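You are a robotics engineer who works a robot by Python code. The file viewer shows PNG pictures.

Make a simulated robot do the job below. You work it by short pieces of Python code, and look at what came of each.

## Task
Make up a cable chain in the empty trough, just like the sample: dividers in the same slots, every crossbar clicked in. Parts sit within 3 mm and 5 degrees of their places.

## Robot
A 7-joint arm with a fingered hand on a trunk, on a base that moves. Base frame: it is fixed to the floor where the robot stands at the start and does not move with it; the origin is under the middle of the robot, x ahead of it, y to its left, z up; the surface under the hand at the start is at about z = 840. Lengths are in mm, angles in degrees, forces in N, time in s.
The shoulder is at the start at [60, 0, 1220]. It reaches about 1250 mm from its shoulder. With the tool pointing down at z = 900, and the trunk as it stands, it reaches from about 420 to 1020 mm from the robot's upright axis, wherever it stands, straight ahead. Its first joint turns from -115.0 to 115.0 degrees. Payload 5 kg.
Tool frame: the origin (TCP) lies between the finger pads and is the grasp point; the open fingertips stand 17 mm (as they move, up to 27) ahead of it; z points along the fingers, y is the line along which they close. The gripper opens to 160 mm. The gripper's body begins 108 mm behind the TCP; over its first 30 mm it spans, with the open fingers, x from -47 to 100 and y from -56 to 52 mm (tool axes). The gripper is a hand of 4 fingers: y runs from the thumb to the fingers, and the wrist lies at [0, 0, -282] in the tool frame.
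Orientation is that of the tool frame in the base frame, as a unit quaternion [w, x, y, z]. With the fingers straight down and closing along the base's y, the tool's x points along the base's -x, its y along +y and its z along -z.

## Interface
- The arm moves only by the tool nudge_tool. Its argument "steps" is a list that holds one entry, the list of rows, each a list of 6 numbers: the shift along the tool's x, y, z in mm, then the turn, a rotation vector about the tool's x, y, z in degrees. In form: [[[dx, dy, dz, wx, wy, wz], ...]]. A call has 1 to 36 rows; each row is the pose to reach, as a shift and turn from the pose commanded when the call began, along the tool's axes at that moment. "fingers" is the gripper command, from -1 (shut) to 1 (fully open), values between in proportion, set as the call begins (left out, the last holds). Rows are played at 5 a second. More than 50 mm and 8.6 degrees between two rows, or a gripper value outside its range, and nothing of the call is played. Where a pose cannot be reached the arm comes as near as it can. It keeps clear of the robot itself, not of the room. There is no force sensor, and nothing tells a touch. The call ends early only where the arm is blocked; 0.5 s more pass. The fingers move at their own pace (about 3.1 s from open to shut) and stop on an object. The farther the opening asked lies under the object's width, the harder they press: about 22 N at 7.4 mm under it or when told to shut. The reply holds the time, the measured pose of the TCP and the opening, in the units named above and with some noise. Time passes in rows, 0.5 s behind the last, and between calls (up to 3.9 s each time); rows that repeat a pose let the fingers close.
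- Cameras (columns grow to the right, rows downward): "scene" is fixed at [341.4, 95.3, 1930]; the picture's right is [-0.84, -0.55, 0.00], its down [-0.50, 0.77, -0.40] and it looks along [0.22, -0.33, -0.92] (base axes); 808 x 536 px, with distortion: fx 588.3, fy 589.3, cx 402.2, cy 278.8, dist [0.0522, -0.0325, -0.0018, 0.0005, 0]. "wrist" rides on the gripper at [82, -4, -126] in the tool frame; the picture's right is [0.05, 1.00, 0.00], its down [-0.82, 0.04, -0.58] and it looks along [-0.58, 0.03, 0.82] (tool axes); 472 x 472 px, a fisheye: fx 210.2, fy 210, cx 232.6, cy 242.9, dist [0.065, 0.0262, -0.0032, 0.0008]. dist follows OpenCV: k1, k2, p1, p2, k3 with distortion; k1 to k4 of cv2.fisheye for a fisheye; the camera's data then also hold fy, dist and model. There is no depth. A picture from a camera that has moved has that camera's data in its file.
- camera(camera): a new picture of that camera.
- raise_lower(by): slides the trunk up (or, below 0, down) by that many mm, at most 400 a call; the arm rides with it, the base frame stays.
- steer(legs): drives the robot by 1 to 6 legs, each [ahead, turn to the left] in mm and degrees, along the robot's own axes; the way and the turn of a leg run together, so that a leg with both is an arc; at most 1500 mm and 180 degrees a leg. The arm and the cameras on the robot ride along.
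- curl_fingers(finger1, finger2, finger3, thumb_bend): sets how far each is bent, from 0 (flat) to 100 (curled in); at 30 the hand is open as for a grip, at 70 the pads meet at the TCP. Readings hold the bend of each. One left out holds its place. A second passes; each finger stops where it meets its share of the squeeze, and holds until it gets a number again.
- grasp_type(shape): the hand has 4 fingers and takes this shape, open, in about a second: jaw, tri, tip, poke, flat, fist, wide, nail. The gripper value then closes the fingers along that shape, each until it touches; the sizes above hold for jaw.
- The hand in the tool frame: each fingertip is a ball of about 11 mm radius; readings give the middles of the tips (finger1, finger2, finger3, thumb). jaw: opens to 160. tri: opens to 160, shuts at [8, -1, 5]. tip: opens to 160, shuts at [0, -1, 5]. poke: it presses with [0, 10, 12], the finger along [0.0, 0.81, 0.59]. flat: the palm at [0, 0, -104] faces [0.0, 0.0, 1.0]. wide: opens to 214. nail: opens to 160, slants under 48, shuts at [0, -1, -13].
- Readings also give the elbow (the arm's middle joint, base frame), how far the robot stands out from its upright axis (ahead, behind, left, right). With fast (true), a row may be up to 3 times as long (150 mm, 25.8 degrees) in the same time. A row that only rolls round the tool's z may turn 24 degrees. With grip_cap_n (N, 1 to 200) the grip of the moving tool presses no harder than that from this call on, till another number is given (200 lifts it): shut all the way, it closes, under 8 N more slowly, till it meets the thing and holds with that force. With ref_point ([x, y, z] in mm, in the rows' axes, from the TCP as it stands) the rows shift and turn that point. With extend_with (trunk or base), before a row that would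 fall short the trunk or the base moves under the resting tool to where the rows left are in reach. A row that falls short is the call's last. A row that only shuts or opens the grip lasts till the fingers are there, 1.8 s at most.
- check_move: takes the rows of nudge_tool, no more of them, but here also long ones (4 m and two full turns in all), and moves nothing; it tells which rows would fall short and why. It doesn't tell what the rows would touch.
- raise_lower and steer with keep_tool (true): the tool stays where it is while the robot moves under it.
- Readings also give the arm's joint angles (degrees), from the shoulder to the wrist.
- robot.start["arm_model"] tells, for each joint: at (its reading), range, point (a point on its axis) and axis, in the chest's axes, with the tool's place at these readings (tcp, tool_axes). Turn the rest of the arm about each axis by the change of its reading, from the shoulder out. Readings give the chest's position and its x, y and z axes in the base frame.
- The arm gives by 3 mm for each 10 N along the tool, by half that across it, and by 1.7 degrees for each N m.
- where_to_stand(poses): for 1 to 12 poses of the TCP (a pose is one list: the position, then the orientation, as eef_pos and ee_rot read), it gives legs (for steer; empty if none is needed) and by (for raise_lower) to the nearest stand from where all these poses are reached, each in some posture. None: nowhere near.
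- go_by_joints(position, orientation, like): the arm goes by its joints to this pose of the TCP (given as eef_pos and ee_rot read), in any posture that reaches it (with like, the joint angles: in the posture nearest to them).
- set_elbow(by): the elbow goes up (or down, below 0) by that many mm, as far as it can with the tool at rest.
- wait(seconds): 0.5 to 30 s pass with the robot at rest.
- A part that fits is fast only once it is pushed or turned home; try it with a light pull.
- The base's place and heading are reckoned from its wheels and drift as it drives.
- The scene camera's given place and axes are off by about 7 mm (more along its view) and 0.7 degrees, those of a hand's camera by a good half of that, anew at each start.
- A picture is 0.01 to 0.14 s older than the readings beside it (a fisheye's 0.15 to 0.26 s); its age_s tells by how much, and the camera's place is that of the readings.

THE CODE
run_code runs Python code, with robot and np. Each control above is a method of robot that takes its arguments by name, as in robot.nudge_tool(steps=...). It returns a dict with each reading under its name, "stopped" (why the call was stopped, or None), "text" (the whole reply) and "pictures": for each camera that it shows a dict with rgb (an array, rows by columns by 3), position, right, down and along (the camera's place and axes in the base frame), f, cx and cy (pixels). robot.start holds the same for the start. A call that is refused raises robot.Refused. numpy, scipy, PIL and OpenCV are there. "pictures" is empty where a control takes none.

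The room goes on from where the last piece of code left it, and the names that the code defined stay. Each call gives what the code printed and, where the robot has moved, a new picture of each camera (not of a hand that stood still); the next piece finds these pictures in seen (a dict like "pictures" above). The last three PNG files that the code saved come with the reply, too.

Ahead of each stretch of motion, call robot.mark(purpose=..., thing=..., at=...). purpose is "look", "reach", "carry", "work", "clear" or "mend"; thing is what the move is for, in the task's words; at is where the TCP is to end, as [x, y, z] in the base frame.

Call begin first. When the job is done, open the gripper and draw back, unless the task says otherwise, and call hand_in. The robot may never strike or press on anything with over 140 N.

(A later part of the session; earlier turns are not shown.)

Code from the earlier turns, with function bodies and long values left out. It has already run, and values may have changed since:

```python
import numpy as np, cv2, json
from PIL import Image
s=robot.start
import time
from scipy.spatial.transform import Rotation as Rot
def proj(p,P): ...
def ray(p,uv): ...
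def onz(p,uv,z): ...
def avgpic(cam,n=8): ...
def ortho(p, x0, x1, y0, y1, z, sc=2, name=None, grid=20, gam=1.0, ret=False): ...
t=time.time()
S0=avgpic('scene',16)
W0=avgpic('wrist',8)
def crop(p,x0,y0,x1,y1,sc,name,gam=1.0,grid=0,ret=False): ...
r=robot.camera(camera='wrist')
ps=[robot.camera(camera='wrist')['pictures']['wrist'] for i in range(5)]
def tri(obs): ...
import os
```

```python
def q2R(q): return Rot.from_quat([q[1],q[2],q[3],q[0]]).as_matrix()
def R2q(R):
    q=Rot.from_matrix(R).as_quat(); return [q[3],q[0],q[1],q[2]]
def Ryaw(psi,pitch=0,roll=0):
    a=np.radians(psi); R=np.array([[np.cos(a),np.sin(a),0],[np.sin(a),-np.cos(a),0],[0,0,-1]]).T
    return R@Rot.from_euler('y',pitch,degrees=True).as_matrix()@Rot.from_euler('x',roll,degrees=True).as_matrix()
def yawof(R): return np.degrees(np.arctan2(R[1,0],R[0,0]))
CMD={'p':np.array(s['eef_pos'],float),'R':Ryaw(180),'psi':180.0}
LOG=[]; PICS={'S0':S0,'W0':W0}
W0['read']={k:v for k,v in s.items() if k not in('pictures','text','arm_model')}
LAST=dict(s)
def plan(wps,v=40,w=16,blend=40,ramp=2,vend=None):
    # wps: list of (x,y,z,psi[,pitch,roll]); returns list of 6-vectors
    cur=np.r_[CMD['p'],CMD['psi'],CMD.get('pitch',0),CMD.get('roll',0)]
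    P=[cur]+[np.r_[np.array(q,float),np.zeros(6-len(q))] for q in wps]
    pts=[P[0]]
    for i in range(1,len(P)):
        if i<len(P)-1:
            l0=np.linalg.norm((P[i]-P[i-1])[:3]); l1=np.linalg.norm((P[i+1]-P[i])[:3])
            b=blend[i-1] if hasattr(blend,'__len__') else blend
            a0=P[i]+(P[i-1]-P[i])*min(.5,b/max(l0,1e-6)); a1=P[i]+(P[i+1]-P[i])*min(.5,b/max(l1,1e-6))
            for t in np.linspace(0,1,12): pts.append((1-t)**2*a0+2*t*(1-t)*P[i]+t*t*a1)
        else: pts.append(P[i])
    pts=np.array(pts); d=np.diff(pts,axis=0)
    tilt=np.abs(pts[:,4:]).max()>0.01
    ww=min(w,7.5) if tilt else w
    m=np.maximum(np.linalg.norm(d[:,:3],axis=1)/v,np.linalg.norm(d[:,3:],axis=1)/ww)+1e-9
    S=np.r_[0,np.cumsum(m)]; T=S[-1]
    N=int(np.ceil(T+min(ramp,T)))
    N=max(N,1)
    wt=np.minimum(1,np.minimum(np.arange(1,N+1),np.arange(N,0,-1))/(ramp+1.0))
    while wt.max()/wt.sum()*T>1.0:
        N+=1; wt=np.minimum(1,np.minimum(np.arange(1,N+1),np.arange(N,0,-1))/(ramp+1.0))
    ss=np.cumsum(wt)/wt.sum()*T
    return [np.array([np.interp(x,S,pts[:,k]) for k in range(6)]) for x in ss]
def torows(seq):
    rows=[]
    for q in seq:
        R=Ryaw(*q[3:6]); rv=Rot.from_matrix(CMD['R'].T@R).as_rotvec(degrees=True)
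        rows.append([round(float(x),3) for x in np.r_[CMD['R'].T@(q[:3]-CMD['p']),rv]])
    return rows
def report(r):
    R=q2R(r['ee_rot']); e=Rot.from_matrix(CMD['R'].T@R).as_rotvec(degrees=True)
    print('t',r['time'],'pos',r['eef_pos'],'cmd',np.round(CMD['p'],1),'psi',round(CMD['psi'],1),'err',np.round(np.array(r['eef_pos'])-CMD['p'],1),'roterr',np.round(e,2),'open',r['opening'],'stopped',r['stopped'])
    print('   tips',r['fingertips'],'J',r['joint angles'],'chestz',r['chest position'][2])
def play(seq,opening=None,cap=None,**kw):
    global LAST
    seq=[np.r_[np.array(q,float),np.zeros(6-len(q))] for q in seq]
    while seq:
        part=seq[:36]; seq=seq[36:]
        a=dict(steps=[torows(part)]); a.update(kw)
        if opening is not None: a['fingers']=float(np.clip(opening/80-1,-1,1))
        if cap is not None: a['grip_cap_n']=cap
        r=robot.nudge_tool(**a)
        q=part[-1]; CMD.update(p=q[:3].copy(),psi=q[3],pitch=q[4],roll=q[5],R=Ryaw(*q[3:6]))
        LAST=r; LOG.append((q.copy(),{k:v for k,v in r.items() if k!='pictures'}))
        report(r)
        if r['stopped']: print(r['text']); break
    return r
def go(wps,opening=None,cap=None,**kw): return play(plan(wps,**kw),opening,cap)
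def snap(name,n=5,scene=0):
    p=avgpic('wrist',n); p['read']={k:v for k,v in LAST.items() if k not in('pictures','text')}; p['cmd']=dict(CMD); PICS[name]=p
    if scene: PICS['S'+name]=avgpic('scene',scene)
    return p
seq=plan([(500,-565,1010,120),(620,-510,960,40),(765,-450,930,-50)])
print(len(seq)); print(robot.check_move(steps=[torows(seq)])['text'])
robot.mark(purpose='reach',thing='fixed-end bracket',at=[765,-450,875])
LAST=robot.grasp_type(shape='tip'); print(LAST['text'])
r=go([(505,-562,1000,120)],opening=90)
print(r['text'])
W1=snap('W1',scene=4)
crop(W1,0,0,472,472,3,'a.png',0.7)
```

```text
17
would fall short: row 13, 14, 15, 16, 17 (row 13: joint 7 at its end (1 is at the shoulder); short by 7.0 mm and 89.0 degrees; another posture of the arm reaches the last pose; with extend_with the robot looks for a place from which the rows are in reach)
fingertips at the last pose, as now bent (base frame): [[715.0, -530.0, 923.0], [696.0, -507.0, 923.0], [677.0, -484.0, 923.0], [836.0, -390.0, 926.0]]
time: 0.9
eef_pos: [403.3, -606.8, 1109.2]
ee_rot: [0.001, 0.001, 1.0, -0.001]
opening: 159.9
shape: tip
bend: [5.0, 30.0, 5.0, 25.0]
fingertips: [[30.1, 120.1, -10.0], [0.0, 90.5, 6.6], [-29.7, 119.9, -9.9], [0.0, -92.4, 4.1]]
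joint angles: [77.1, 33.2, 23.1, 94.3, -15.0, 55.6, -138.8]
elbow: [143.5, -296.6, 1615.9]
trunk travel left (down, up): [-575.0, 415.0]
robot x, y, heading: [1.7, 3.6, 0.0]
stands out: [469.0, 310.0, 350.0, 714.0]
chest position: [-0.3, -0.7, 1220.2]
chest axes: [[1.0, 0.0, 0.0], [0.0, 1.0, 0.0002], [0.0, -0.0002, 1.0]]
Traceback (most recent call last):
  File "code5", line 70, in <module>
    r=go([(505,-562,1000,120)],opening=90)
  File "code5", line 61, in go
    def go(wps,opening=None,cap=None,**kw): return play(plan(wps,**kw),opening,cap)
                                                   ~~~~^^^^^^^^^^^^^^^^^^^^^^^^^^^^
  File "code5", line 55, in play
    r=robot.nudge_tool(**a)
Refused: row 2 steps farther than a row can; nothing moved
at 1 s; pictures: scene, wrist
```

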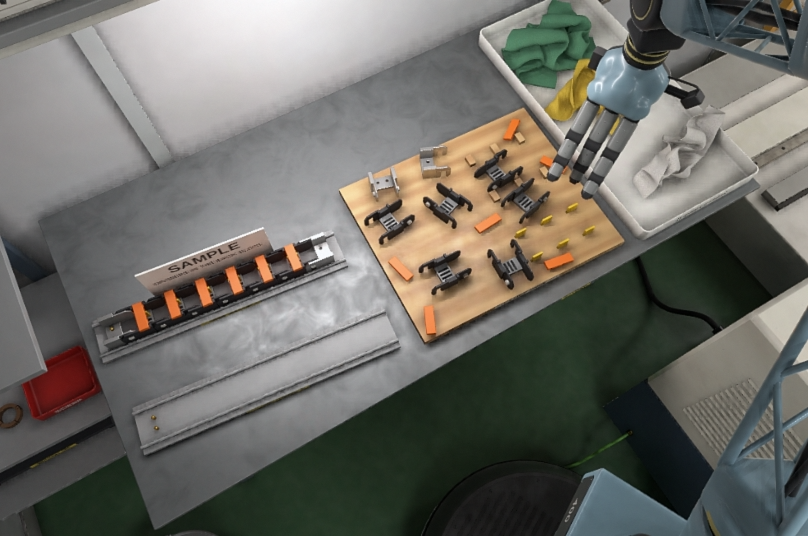

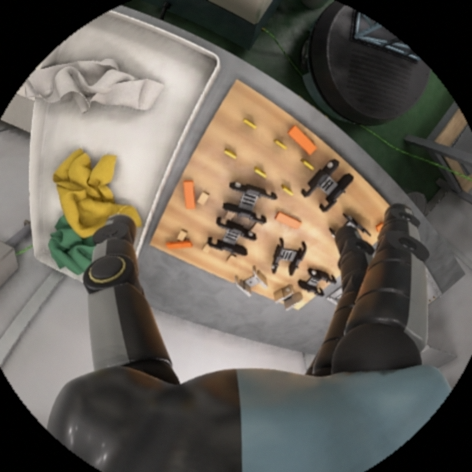

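```python
plan.__defaults__=(42,8.3,40,2,None)
def torows(seq):
    rows=[]; prev=np.zeros(3)
    for q in seq:
        R=Ryaw(*q[3:6]); rv=Rot.from_matrix(CMD['R'].T@R).as_rotvec(degrees=True)
        n=np.linalg.norm(rv)
        if n>1:
            alt=rv*(1-360/n)
            if np.linalg.norm(alt-prev)<np.linalg.norm(rv-prev): rv=alt
        prev=rv
        rows.append([round(float(x),3) for x in np.r_[CMD['R'].T@(q[:3]-CMD['p']),rv]])
    return rows
seq=plan([(500,-565,1010,120),(620,-510,960,40),(765,-450,930,-50)])
print(len(seq)); print(robot.check_move(steps=[torows(seq)])['text'])
for psi in [-50,-20,130]:
    seq=[np.array([765,-450,880,180+(psi-180)*k/6,0,0]) for k in range(1,7)]
    print(psi,robot.check_move(steps=[torows(seq)])['text'])
```

```text
30
every row is in reach
fingertips at the last pose, as now bent (base frame): [[693.0, -548.0, 940.0], [696.0, -507.0, 923.0], [655.0, -502.0, 940.0], [836.0, -389.0, 926.0]]
-50 every row is in reach
fingertips at the last pose, as now bent (base frame): [[693.0, -548.0, 890.0], [696.0, -507.0, 873.0], [655.0, -502.0, 890.0], [836.0, -389.0, 876.0]]
-20 every row is in reach
fingertips at the last pose, as now bent (base frame): [[753.0, -571.0, 890.0], [734.0, -533.0, 873.0], [696.0, -550.0, 890.0], [797.0, -362.0, 876.0]]
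130 every row is in reach
fingertips at the last pose, as now bent (base frame): [[837.0, -349.0, 890.0], [834.0, -391.0, 873.0], [876.0, -395.0, 890.0], [694.0, -509.0, 876.0]]
at 1 s; pictures: scene, wrist
```

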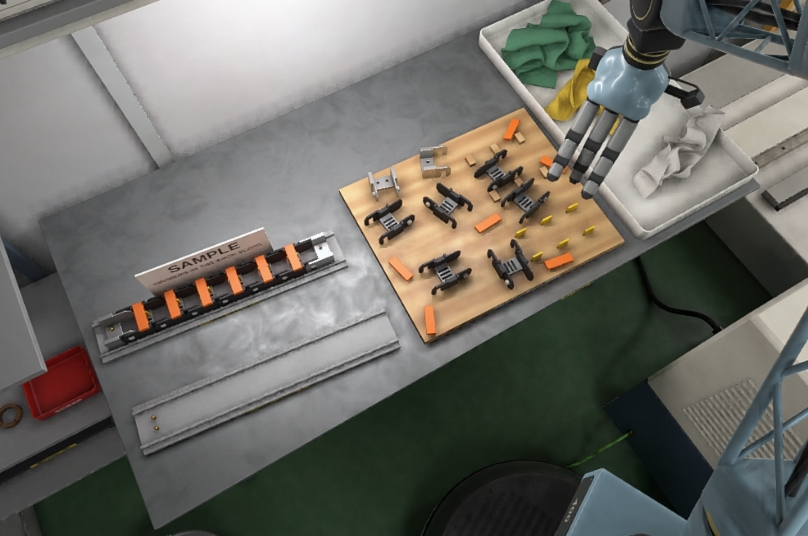

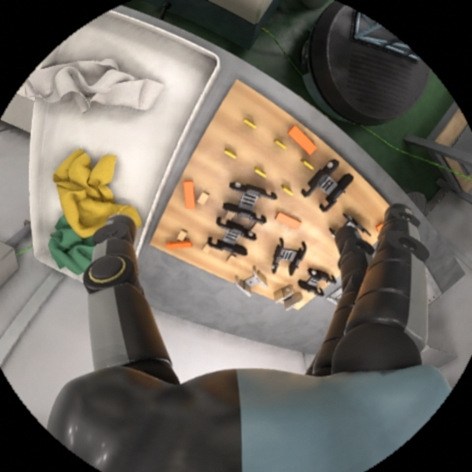

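```python
W0b=snap('W0b',4)
robot.mark(purpose='reach',thing='fixed-end bracket',at=[765,-450,875])
r=go([(505,-562,990,118)],opening=90)
W1=snap('W1',scene=4)
r=go([(625,-508,955,38)])
W2=snap('W2',scene=4)
crop(W1,0,0,472,472,3,'a.png',0.7)
crop(W2,0,0,472,472,3,'b.png',0.7)
```

```text
t 3.4 pos [505.1, -561.1, 988.7] cmd [ 505. -562.  990.] psi 118.0 err [ 0.1  0.9 -1.3] roterr [-0.26  0.02  0.16] open 92.7 stopped None
   tips [[30.1, 124.5, -15.4], [0.6, 54.9, 7.2], [-29.6, 125.2, -15.5], [-0.3, -57.9, 3.6]] J [56.2, 41.3, 6.5, 94.0, -5.8, 45.1, -75.1] chestz 1220.2
t 6.4 pos [626.3, -507.2, 954.0] cmd [ 625. -508.  955.] psi 38.0 err [ 1.3  0.8 -1. ] roterr [-0.15  0.07 -0.07] open 92.7 stopped None
   tips [[30.1, 124.5, -15.4], [0.6, 54.9, 7.2], [-29.6, 125.2, -15.5], [-0.3, -57.9, 3.6]] J [33.4, 48.2, -13.0, 86.6, 13.4, 46.5, 0.6] chestz 1220.2
at 6 s; pictures: scene, wrist, a.png, b.png
```

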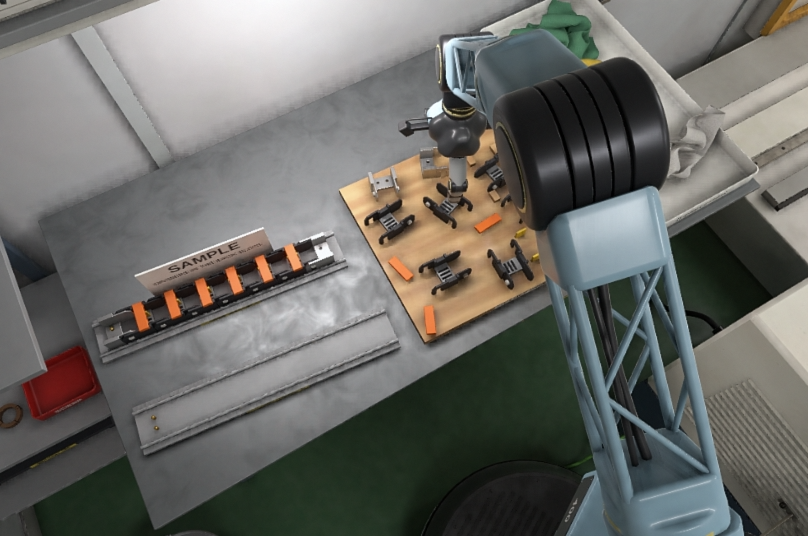

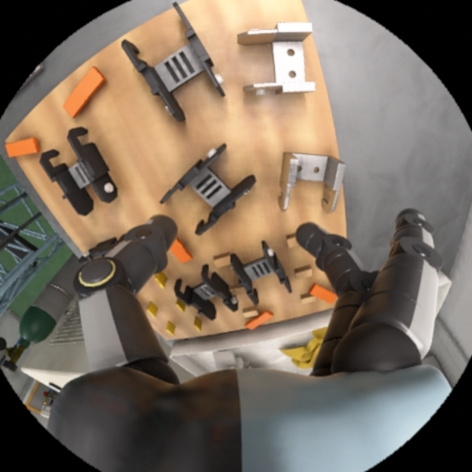

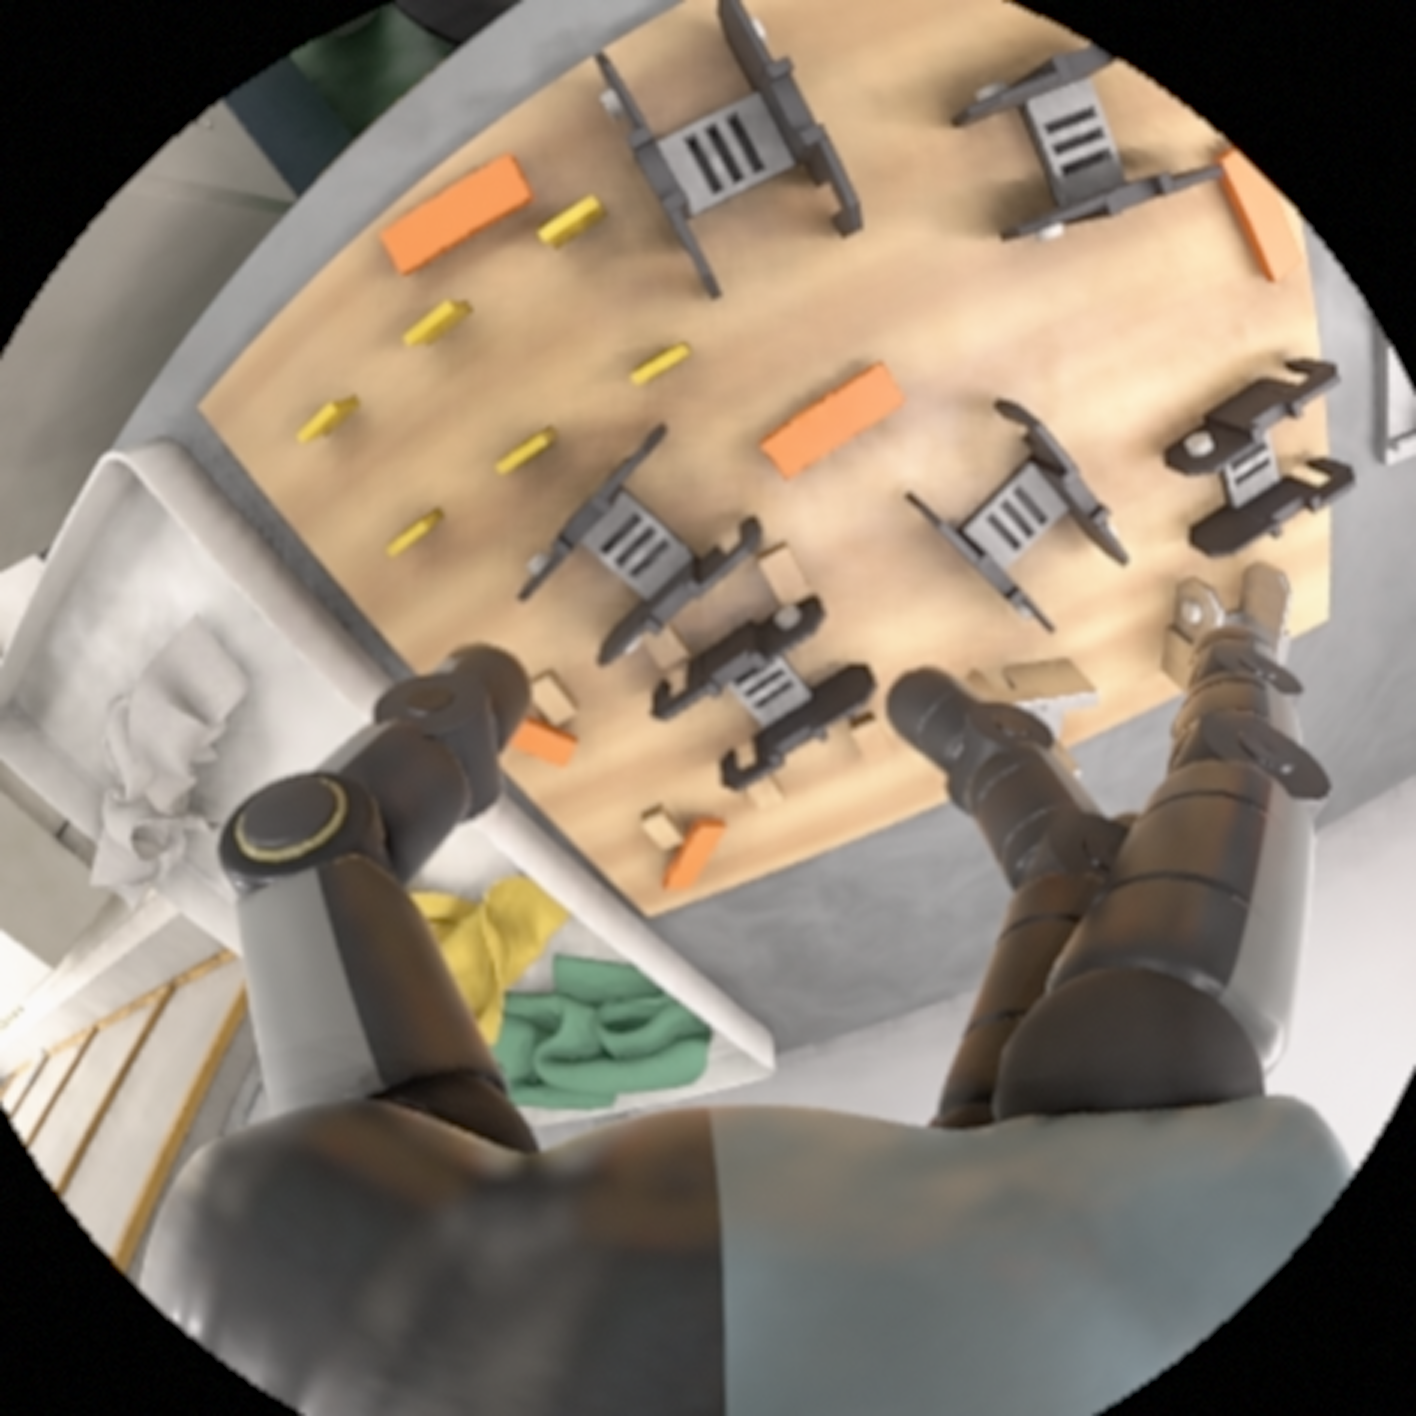

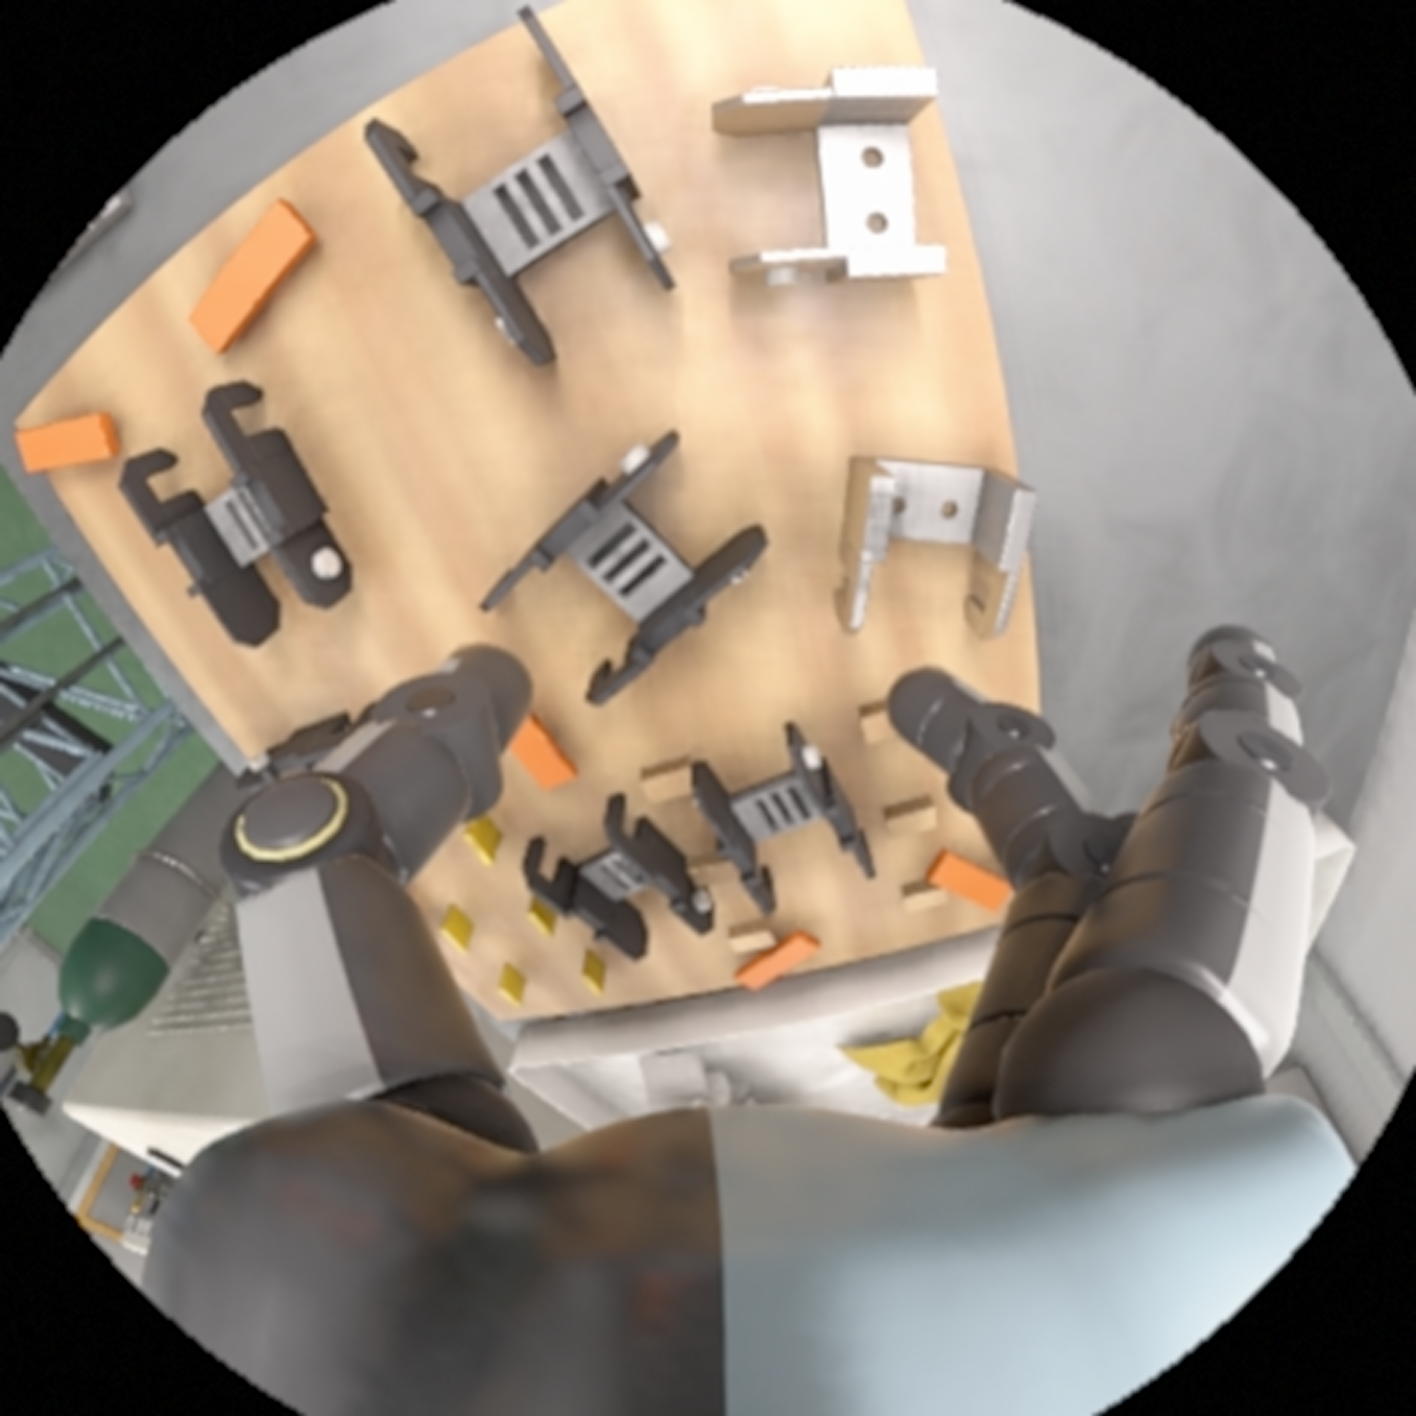

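```python
ortho(W1,250,870,-820,-180,850,2.2,'a.png',grid=50,gam=.7)
ortho(W2,250,870,-820,-180,850,2.2,'b.png',grid=50,gam=.7)
print(tri([(W1,[198/3,407/3]),(W0,[238,80]),(W2,[506/3,1019/3])]))
print(tri([(W1,[648/3,915/3]),(W0,[150.3,243.5])]))
print(tri([(W1,[1330/3,620/3]),(W0,[298,309.5])]))
for n in ['W0','W0b','W1','W2']:
    p=PICS[n]; R=q2R(p['read']['ee_rot']); print(n,np.round(R.T@(p['position']-np.array(p['read']['eef_pos'])),2),np.round(np.array([p['right'],p['down'],p['along']])@R,4).tolist())
```

```text
(array([ 276.44622201, -612.17570667,  855.30688189]), [1.25, 8.97, 9.9])
(array([ 599.90837402, -784.25448717,  860.0685878 ]), [2.37, 2.37])
(array([ 774.969763  , -406.82452485,  896.1607008 ]), [1.5, 1.5])
W0 [  82.24   -3.51 -124.36] [[0.0547, 0.9985, -0.0015], [-0.8154, 0.0439, -0.5773], [-0.5763, 0.0329, 0.8166]]
W0b [  82.24   -3.51 -124.36] [[0.0548, 0.9985, -0.0016], [-0.8153, 0.0438, -0.5774], [-0.5764, 0.033, 0.8165]]
W1 [  81.53   -4.7  -125.69] [[0.0528, 0.9986, 0.0009], [-0.8169, 0.0438, -0.5751], [-0.5744, 0.0296, 0.818]]
W2 [  80.95   -5.37 -126.31] [[0.0506, 0.9987, -0.0018], [-0.8166, 0.0403, -0.5758], [-0.575, 0.0305, 0.8176]]
at 6 s; pictures: a.png, b.png
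```

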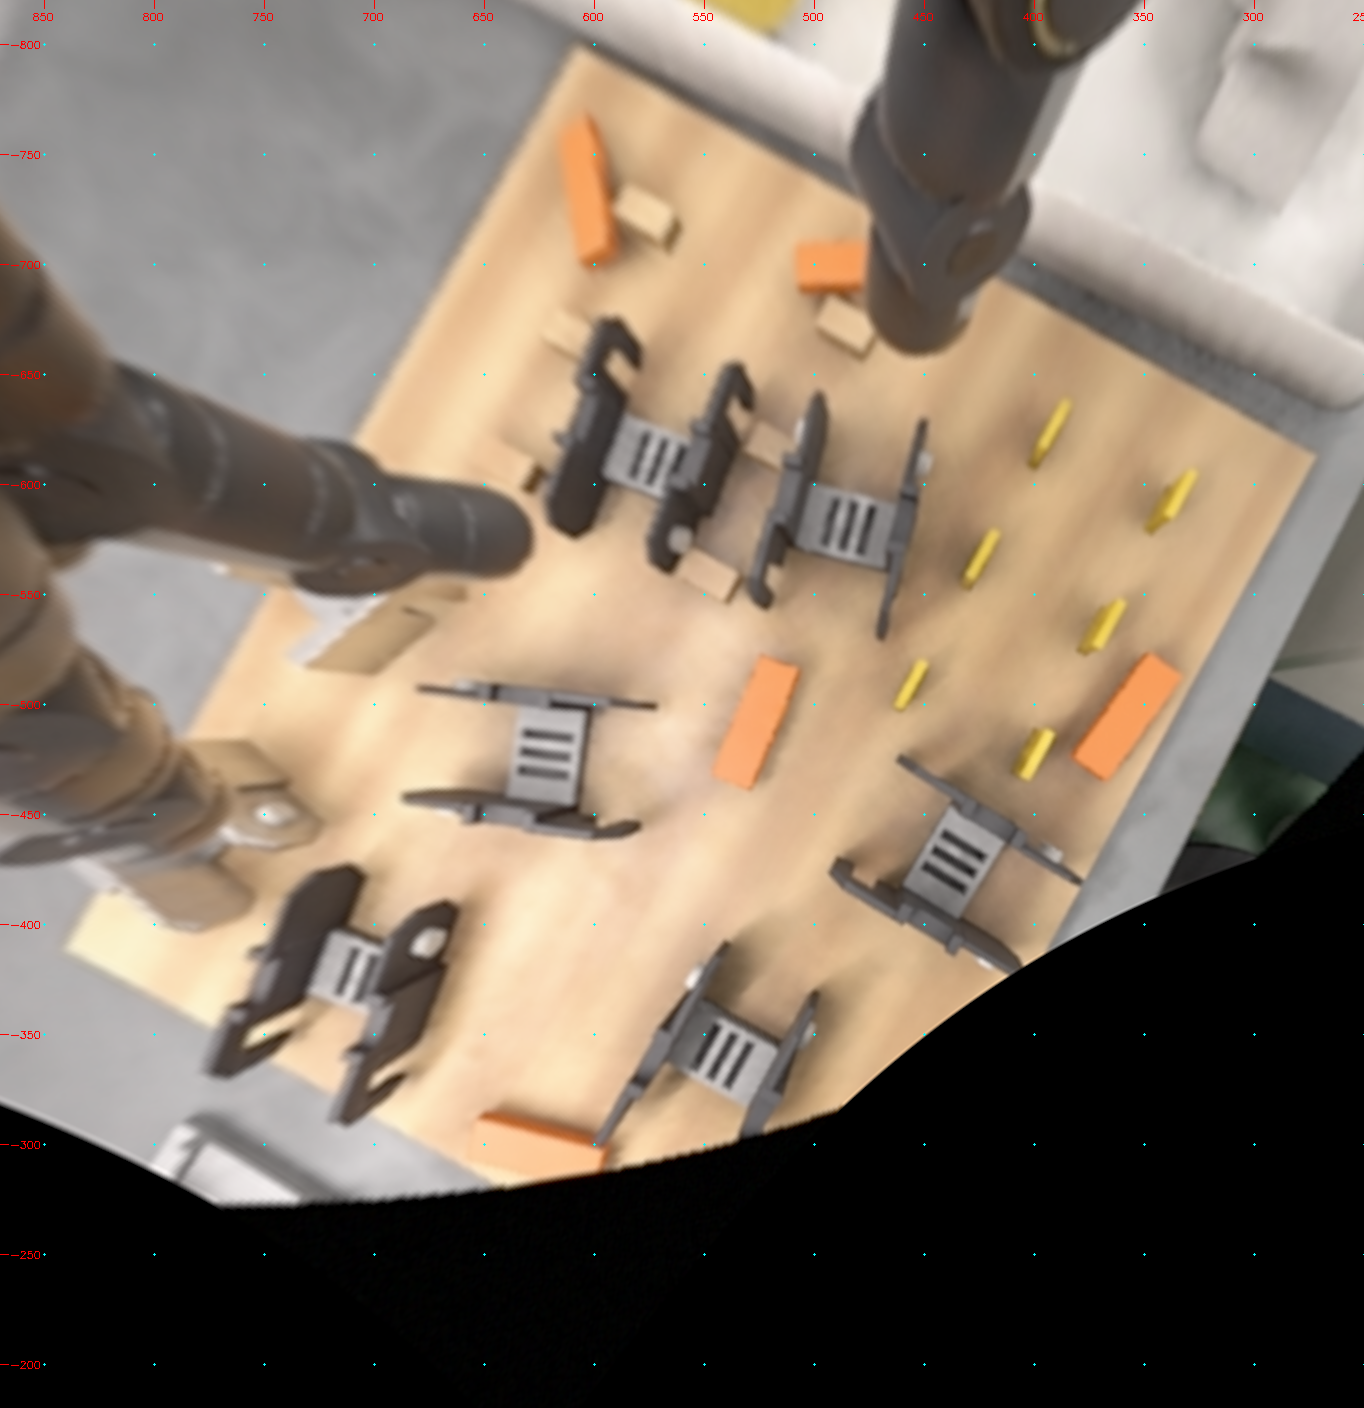

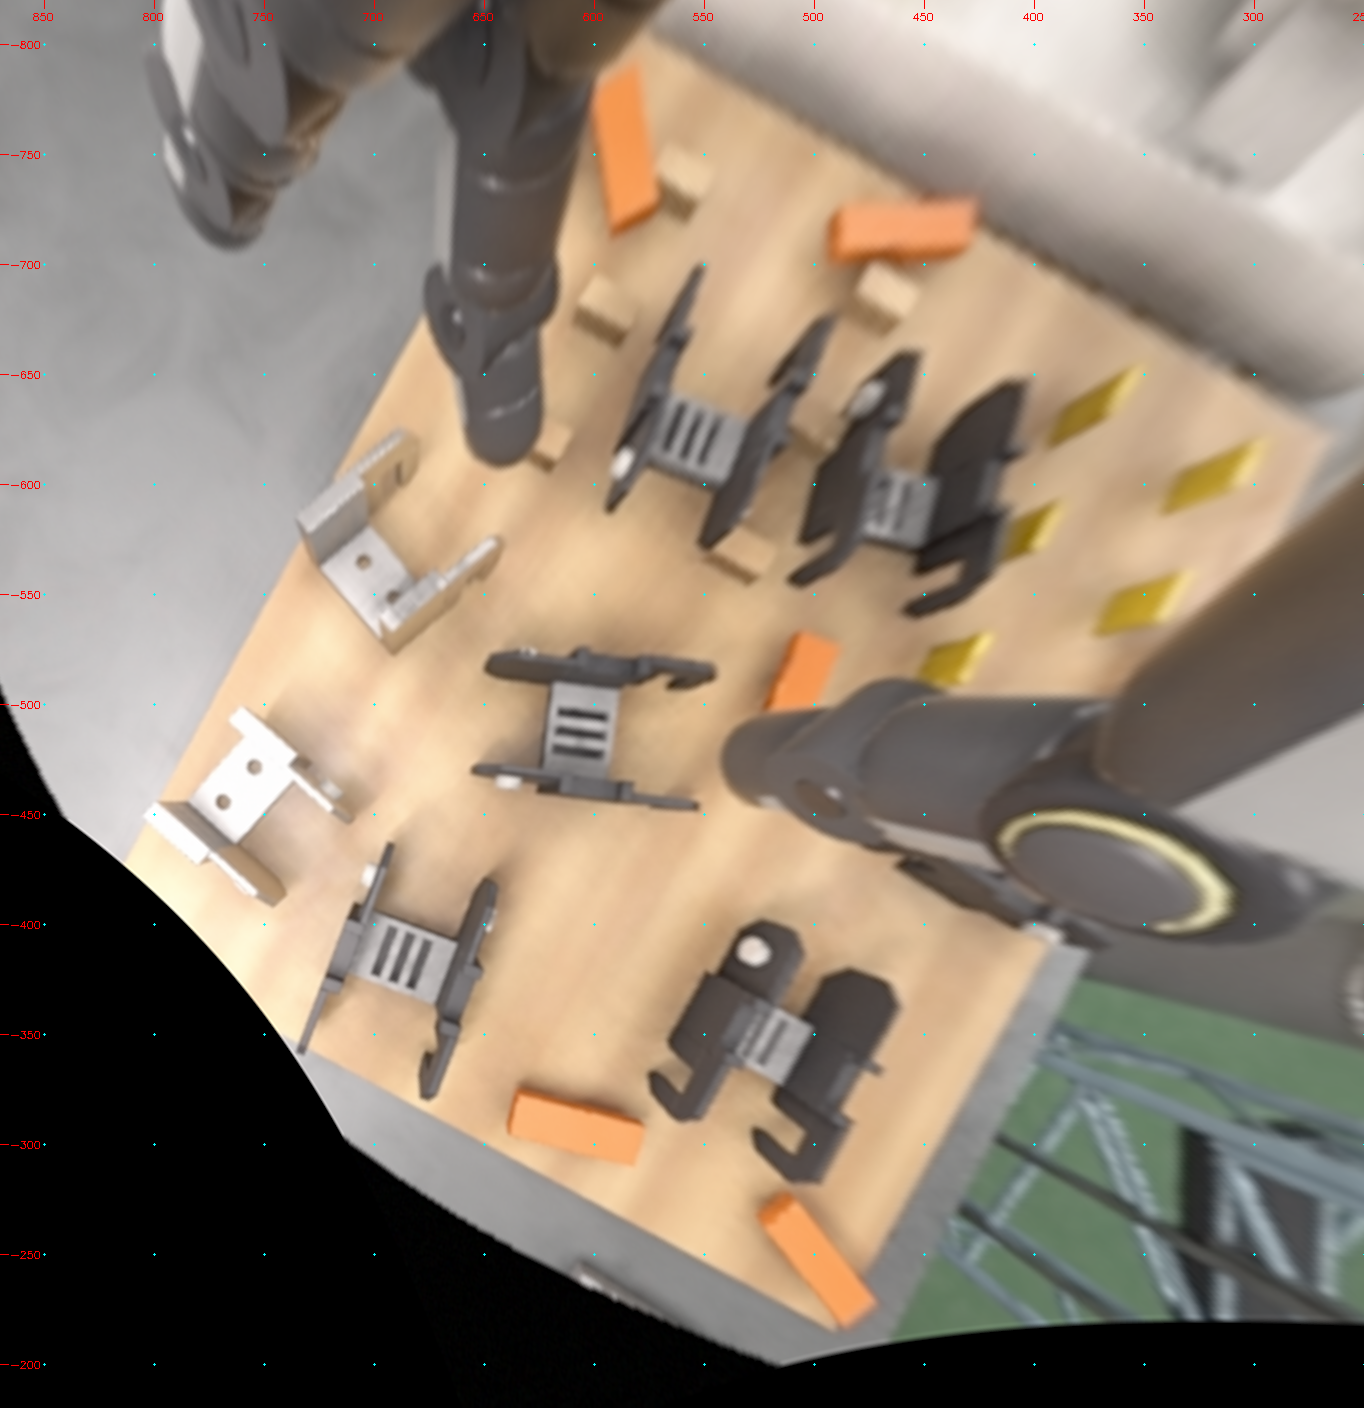

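```python
r=go([(766,-459,935,-43)])
W3=snap('W3',scene=4)
crop(W3,0,0,472,472,3,'a.png',0.7)
ortho(W3,550,870,-600,-180,858,3,'b.png',grid=50,gam=.7)
for n in ['W0','W1','W2','W3']:
    p=PICS[n]; R=q2R(p['read']['ee_rot']); print(n,np.round(R.T@(p['position']-np.array(p['read']['eef_pos'])),2),np.round(np.array([p['right'],p['down'],p['along']])@R,4).tolist())
    if 'cmd' in p:
        R=p['cmd']['R']; print('  cmd',np.round(R.T@(p['position']-p['cmd']['p']),2),np.round(np.array([p['right'],p['down'],p['along']])@R,4).tolist())
```

```text
t 9.2 pos [767.4, -459.0, 934.7] cmd [ 766. -459.  935.] psi -43.0 err [ 1.4  0.  -0.3] roterr [ 0.06 -0.15  0.07] open 92.7 stopped None
   tips [[30.1, 124.5, -15.4], [0.6, 54.9, 7.2], [-29.6, 125.2, -15.5], [-0.3, -57.9, 3.6]] J [17.0, 61.2, -30.5, 68.5, 31.7, 58.4, 82.2] chestz 1220.2
W0 [  82.24   -3.51 -124.36] [[0.0547, 0.9985, -0.0015], [-0.8154, 0.0439, -0.5773], [-0.5763, 0.0329, 0.8166]]
W1 [  81.53   -4.7  -125.69] [[0.0528, 0.9986, 0.0009], [-0.8169, 0.0438, -0.5751], [-0.5744, 0.0296, 0.818]]
  cmd [  82.25   -4.52 -124.4 ] [[0.05, 0.9988, -0.0036], [-0.8172, 0.0389, -0.575], [-0.5742, 0.0316, 0.8181]]
W2 [  80.95   -5.37 -126.31] [[0.0506, 0.9987, -0.0018], [-0.8166, 0.0403, -0.5758], [-0.575, 0.0305, 0.8176]]
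  cmd [  82.31   -5.62 -125.4 ] [[0.0517, 0.9987, -0.0044], [-0.8172, 0.0398, -0.5749], [-0.574, 0.0333, 0.8182]]
W3 [  80.69   -6.47 -125.2 ] [[0.0529, 0.9986, -0.0001], [-0.8163, 0.0432, -0.576], [-0.5751, 0.0305, 0.8174]]
  cmd [  82.04   -7.18 -124.7 ] [[0.0517, 0.9987, 0.0012], [-0.8148, 0.0428, -0.5781], [-0.5773, 0.0289, 0.8159]]
at 9 s; pictures: scene, wrist, a.png, b.png
```

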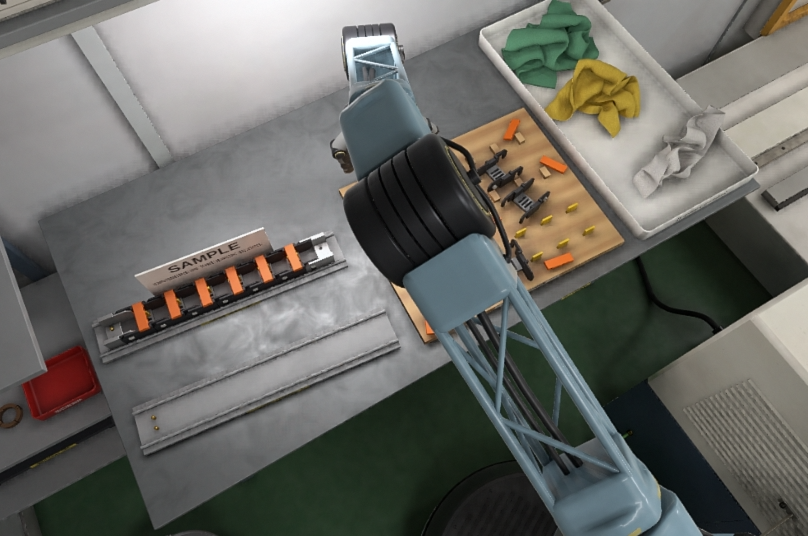

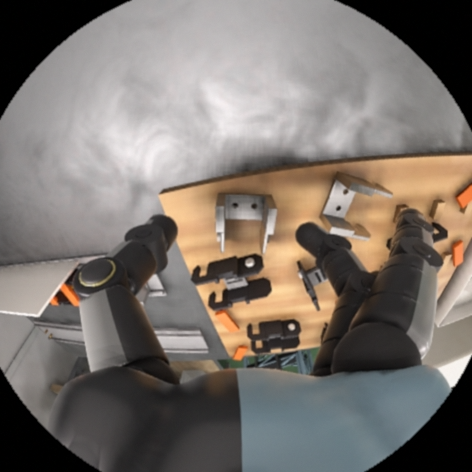

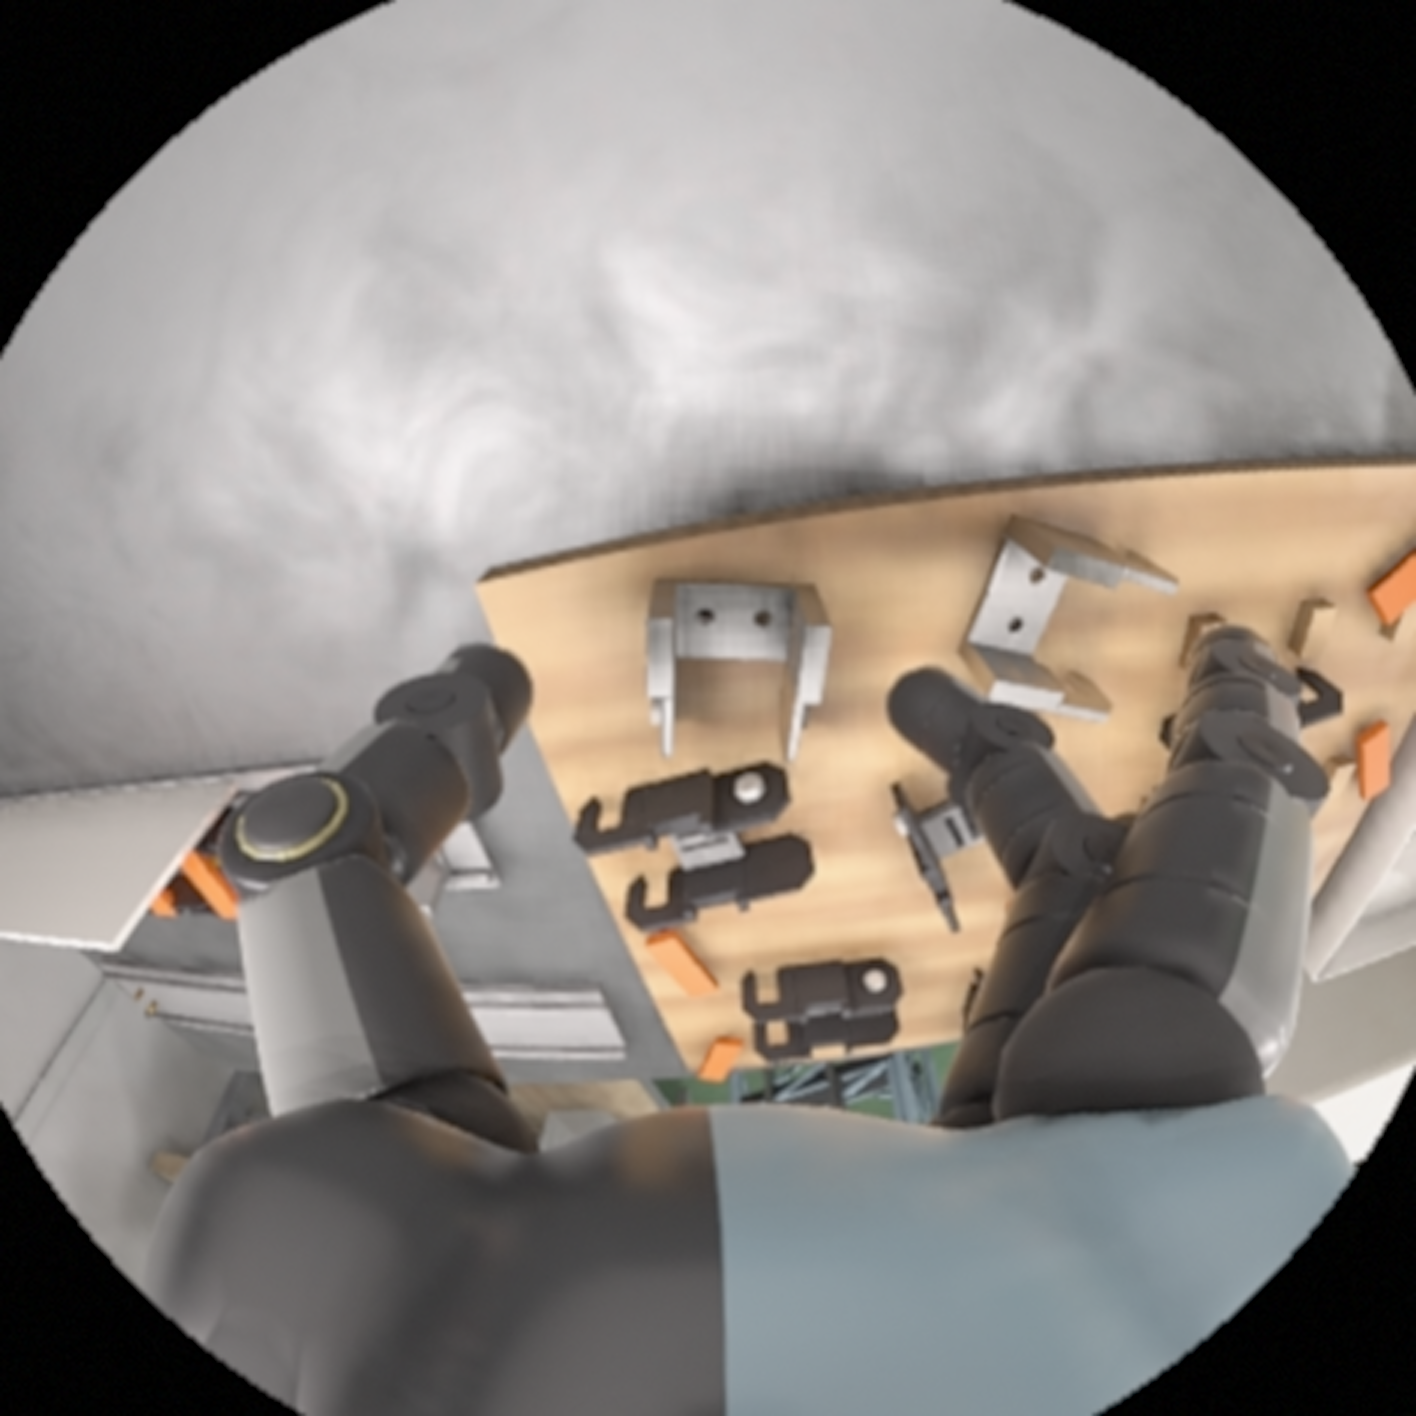

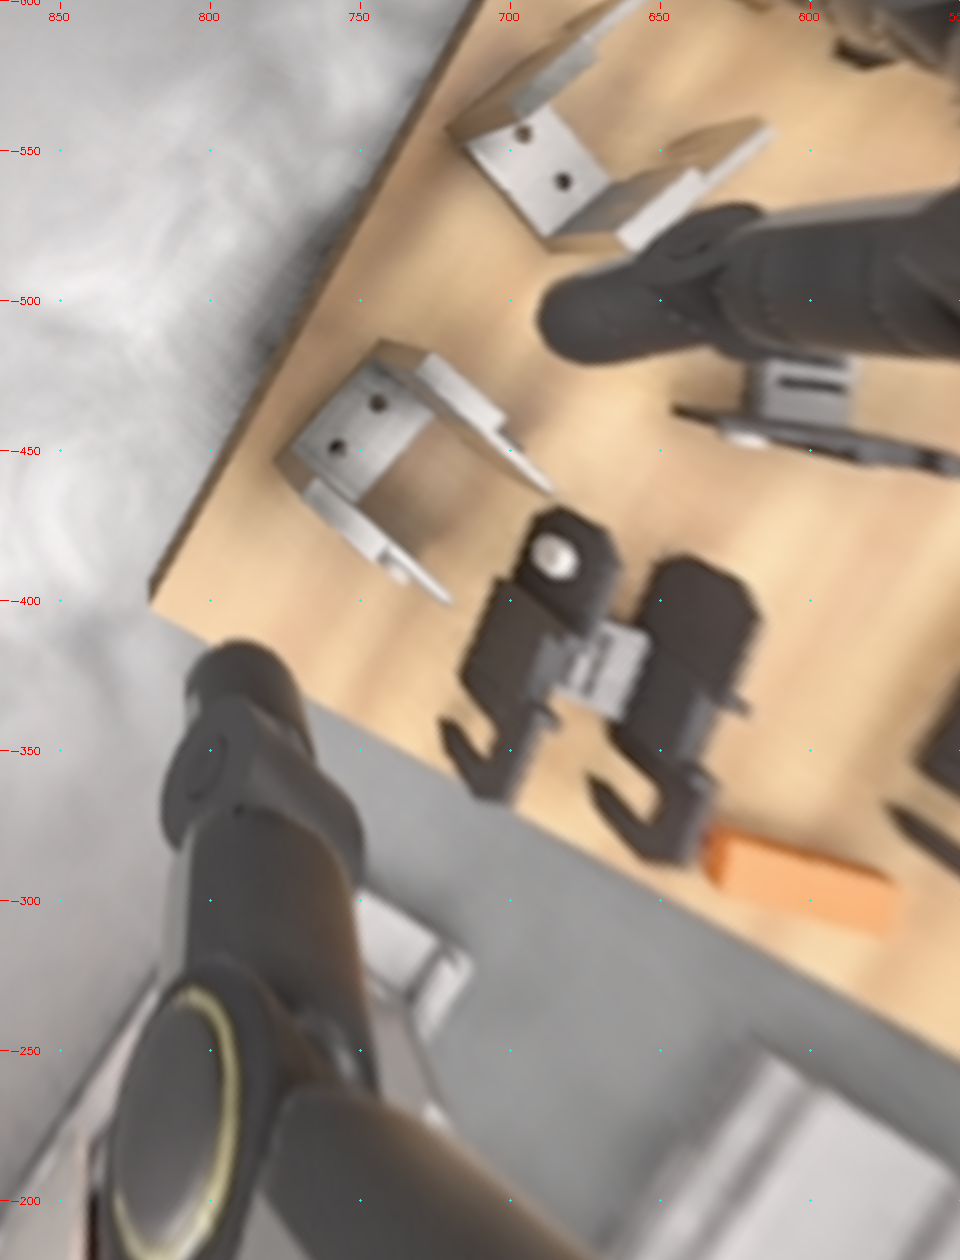

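```python
def local(p,c,psi,z,hw=60,hh=45,sc=6,gam=1.0,name=None,grid=0,raw=False):
    # top view; picture right = direction psi, picture up = psi+90
    a=np.radians(psi); ex=np.array([np.cos(a),np.sin(a),0]); ey=np.array([-np.sin(a),np.cos(a),0])
    return planeview(p,np.array([c[0],c[1],z]),ex,ey,hw,hh,sc,gam,name,grid,raw)
def planeview(p,o,ex,ey,hw=60,hh=45,sc=6,gam=1.0,name=None,grid=0,raw=False):
    us=np.arange(-hw*sc,hw*sc+1)/sc; vs=-np.arange(-hh*sc,hh*sc+1)/sc
    U,V=np.meshgrid(us,vs)
    uv=proj(p,o+U[...,None]*ex+V[...,None]*ey).astype(np.float32)
    a=cv2.remap(p['rgb'].astype(np.float32),uv[...,0],uv[...,1],cv2.INTER_CUBIC)
    if raw: return a,U,V
    a=(255*(np.clip(a,0,255)/255)**gam).astype(np.uint8).copy()
    if grid:
        for x in np.arange(-(hw//grid)*grid,hw+.1,grid):
            u=int(round((x+hw)*sc)); cv2.putText(a,str(int(x)),(u-8,12),0,0.35,(255,0,0),1)
            for y in np.arange(-(hh//grid)*grid,hh+.1,grid):
                cv2.circle(a,(u,int(round((hh-y)*sc))),2 if (x==0 and y==0) else 1,(0,255,255) if (x and y) else (255,0,255),-1)
        for y in np.arange(-(hh//grid)*grid,hh+.1,grid):
            cv2.putText(a,str(int(y)),(2,int(round((hh-y)*sc))+4),0,0.35,(255,0,0),1)
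    if name: Image.fromarray(a).save(name)
    return a
def sheet(ims,name,cols=2):
    h=max(i.shape[0] for i in ims); w=max(i.shape[1] for i in ims); rows=(len(ims)+cols-1)//cols
    A=np.zeros((rows*(h+4),cols*(w+4),3),np.uint8)
    for k,i in enumerate(ims): A[(k//cols)*(h+4):(k//cols)*(h+4)+i.shape[0],(k%cols)*(w+4):(k%cols)*(w+4)+i.shape[1]]=i
    Image.fromarray(A).save(name)
def ptz(p,xy,z0,z1):
    return onz(p,proj(p,[xy[0],xy[1],z0]),z1)
ims=[local(W2,ptz(W2,(685,-384),850,862),72,862,gam=.6,grid=10),local(W2,ptz(W2,(606,-487),850,862),175,862,gam=.6,grid=10),
     local(W1,ptz(W1,(436,-428),850,862),-32,862,gam=.6,grid=10),local(W1,ptz(W1,(622,-477),850,862),175,862,gam=.6,grid=10)]
sheet(ims,'a.png')
sheet([crop(W3,185,245,280,320,8,None,.5,10,True),crop(W3,240,310,310,360,10,None,.5,10,True),crop(W2,35,120,125,220,8,None,.5,10,True),crop(W1,380,110,460,195,9,None,.5,10,True)],'b.png')
```

```text
at 9 s; pictures: a.png, b.png
```

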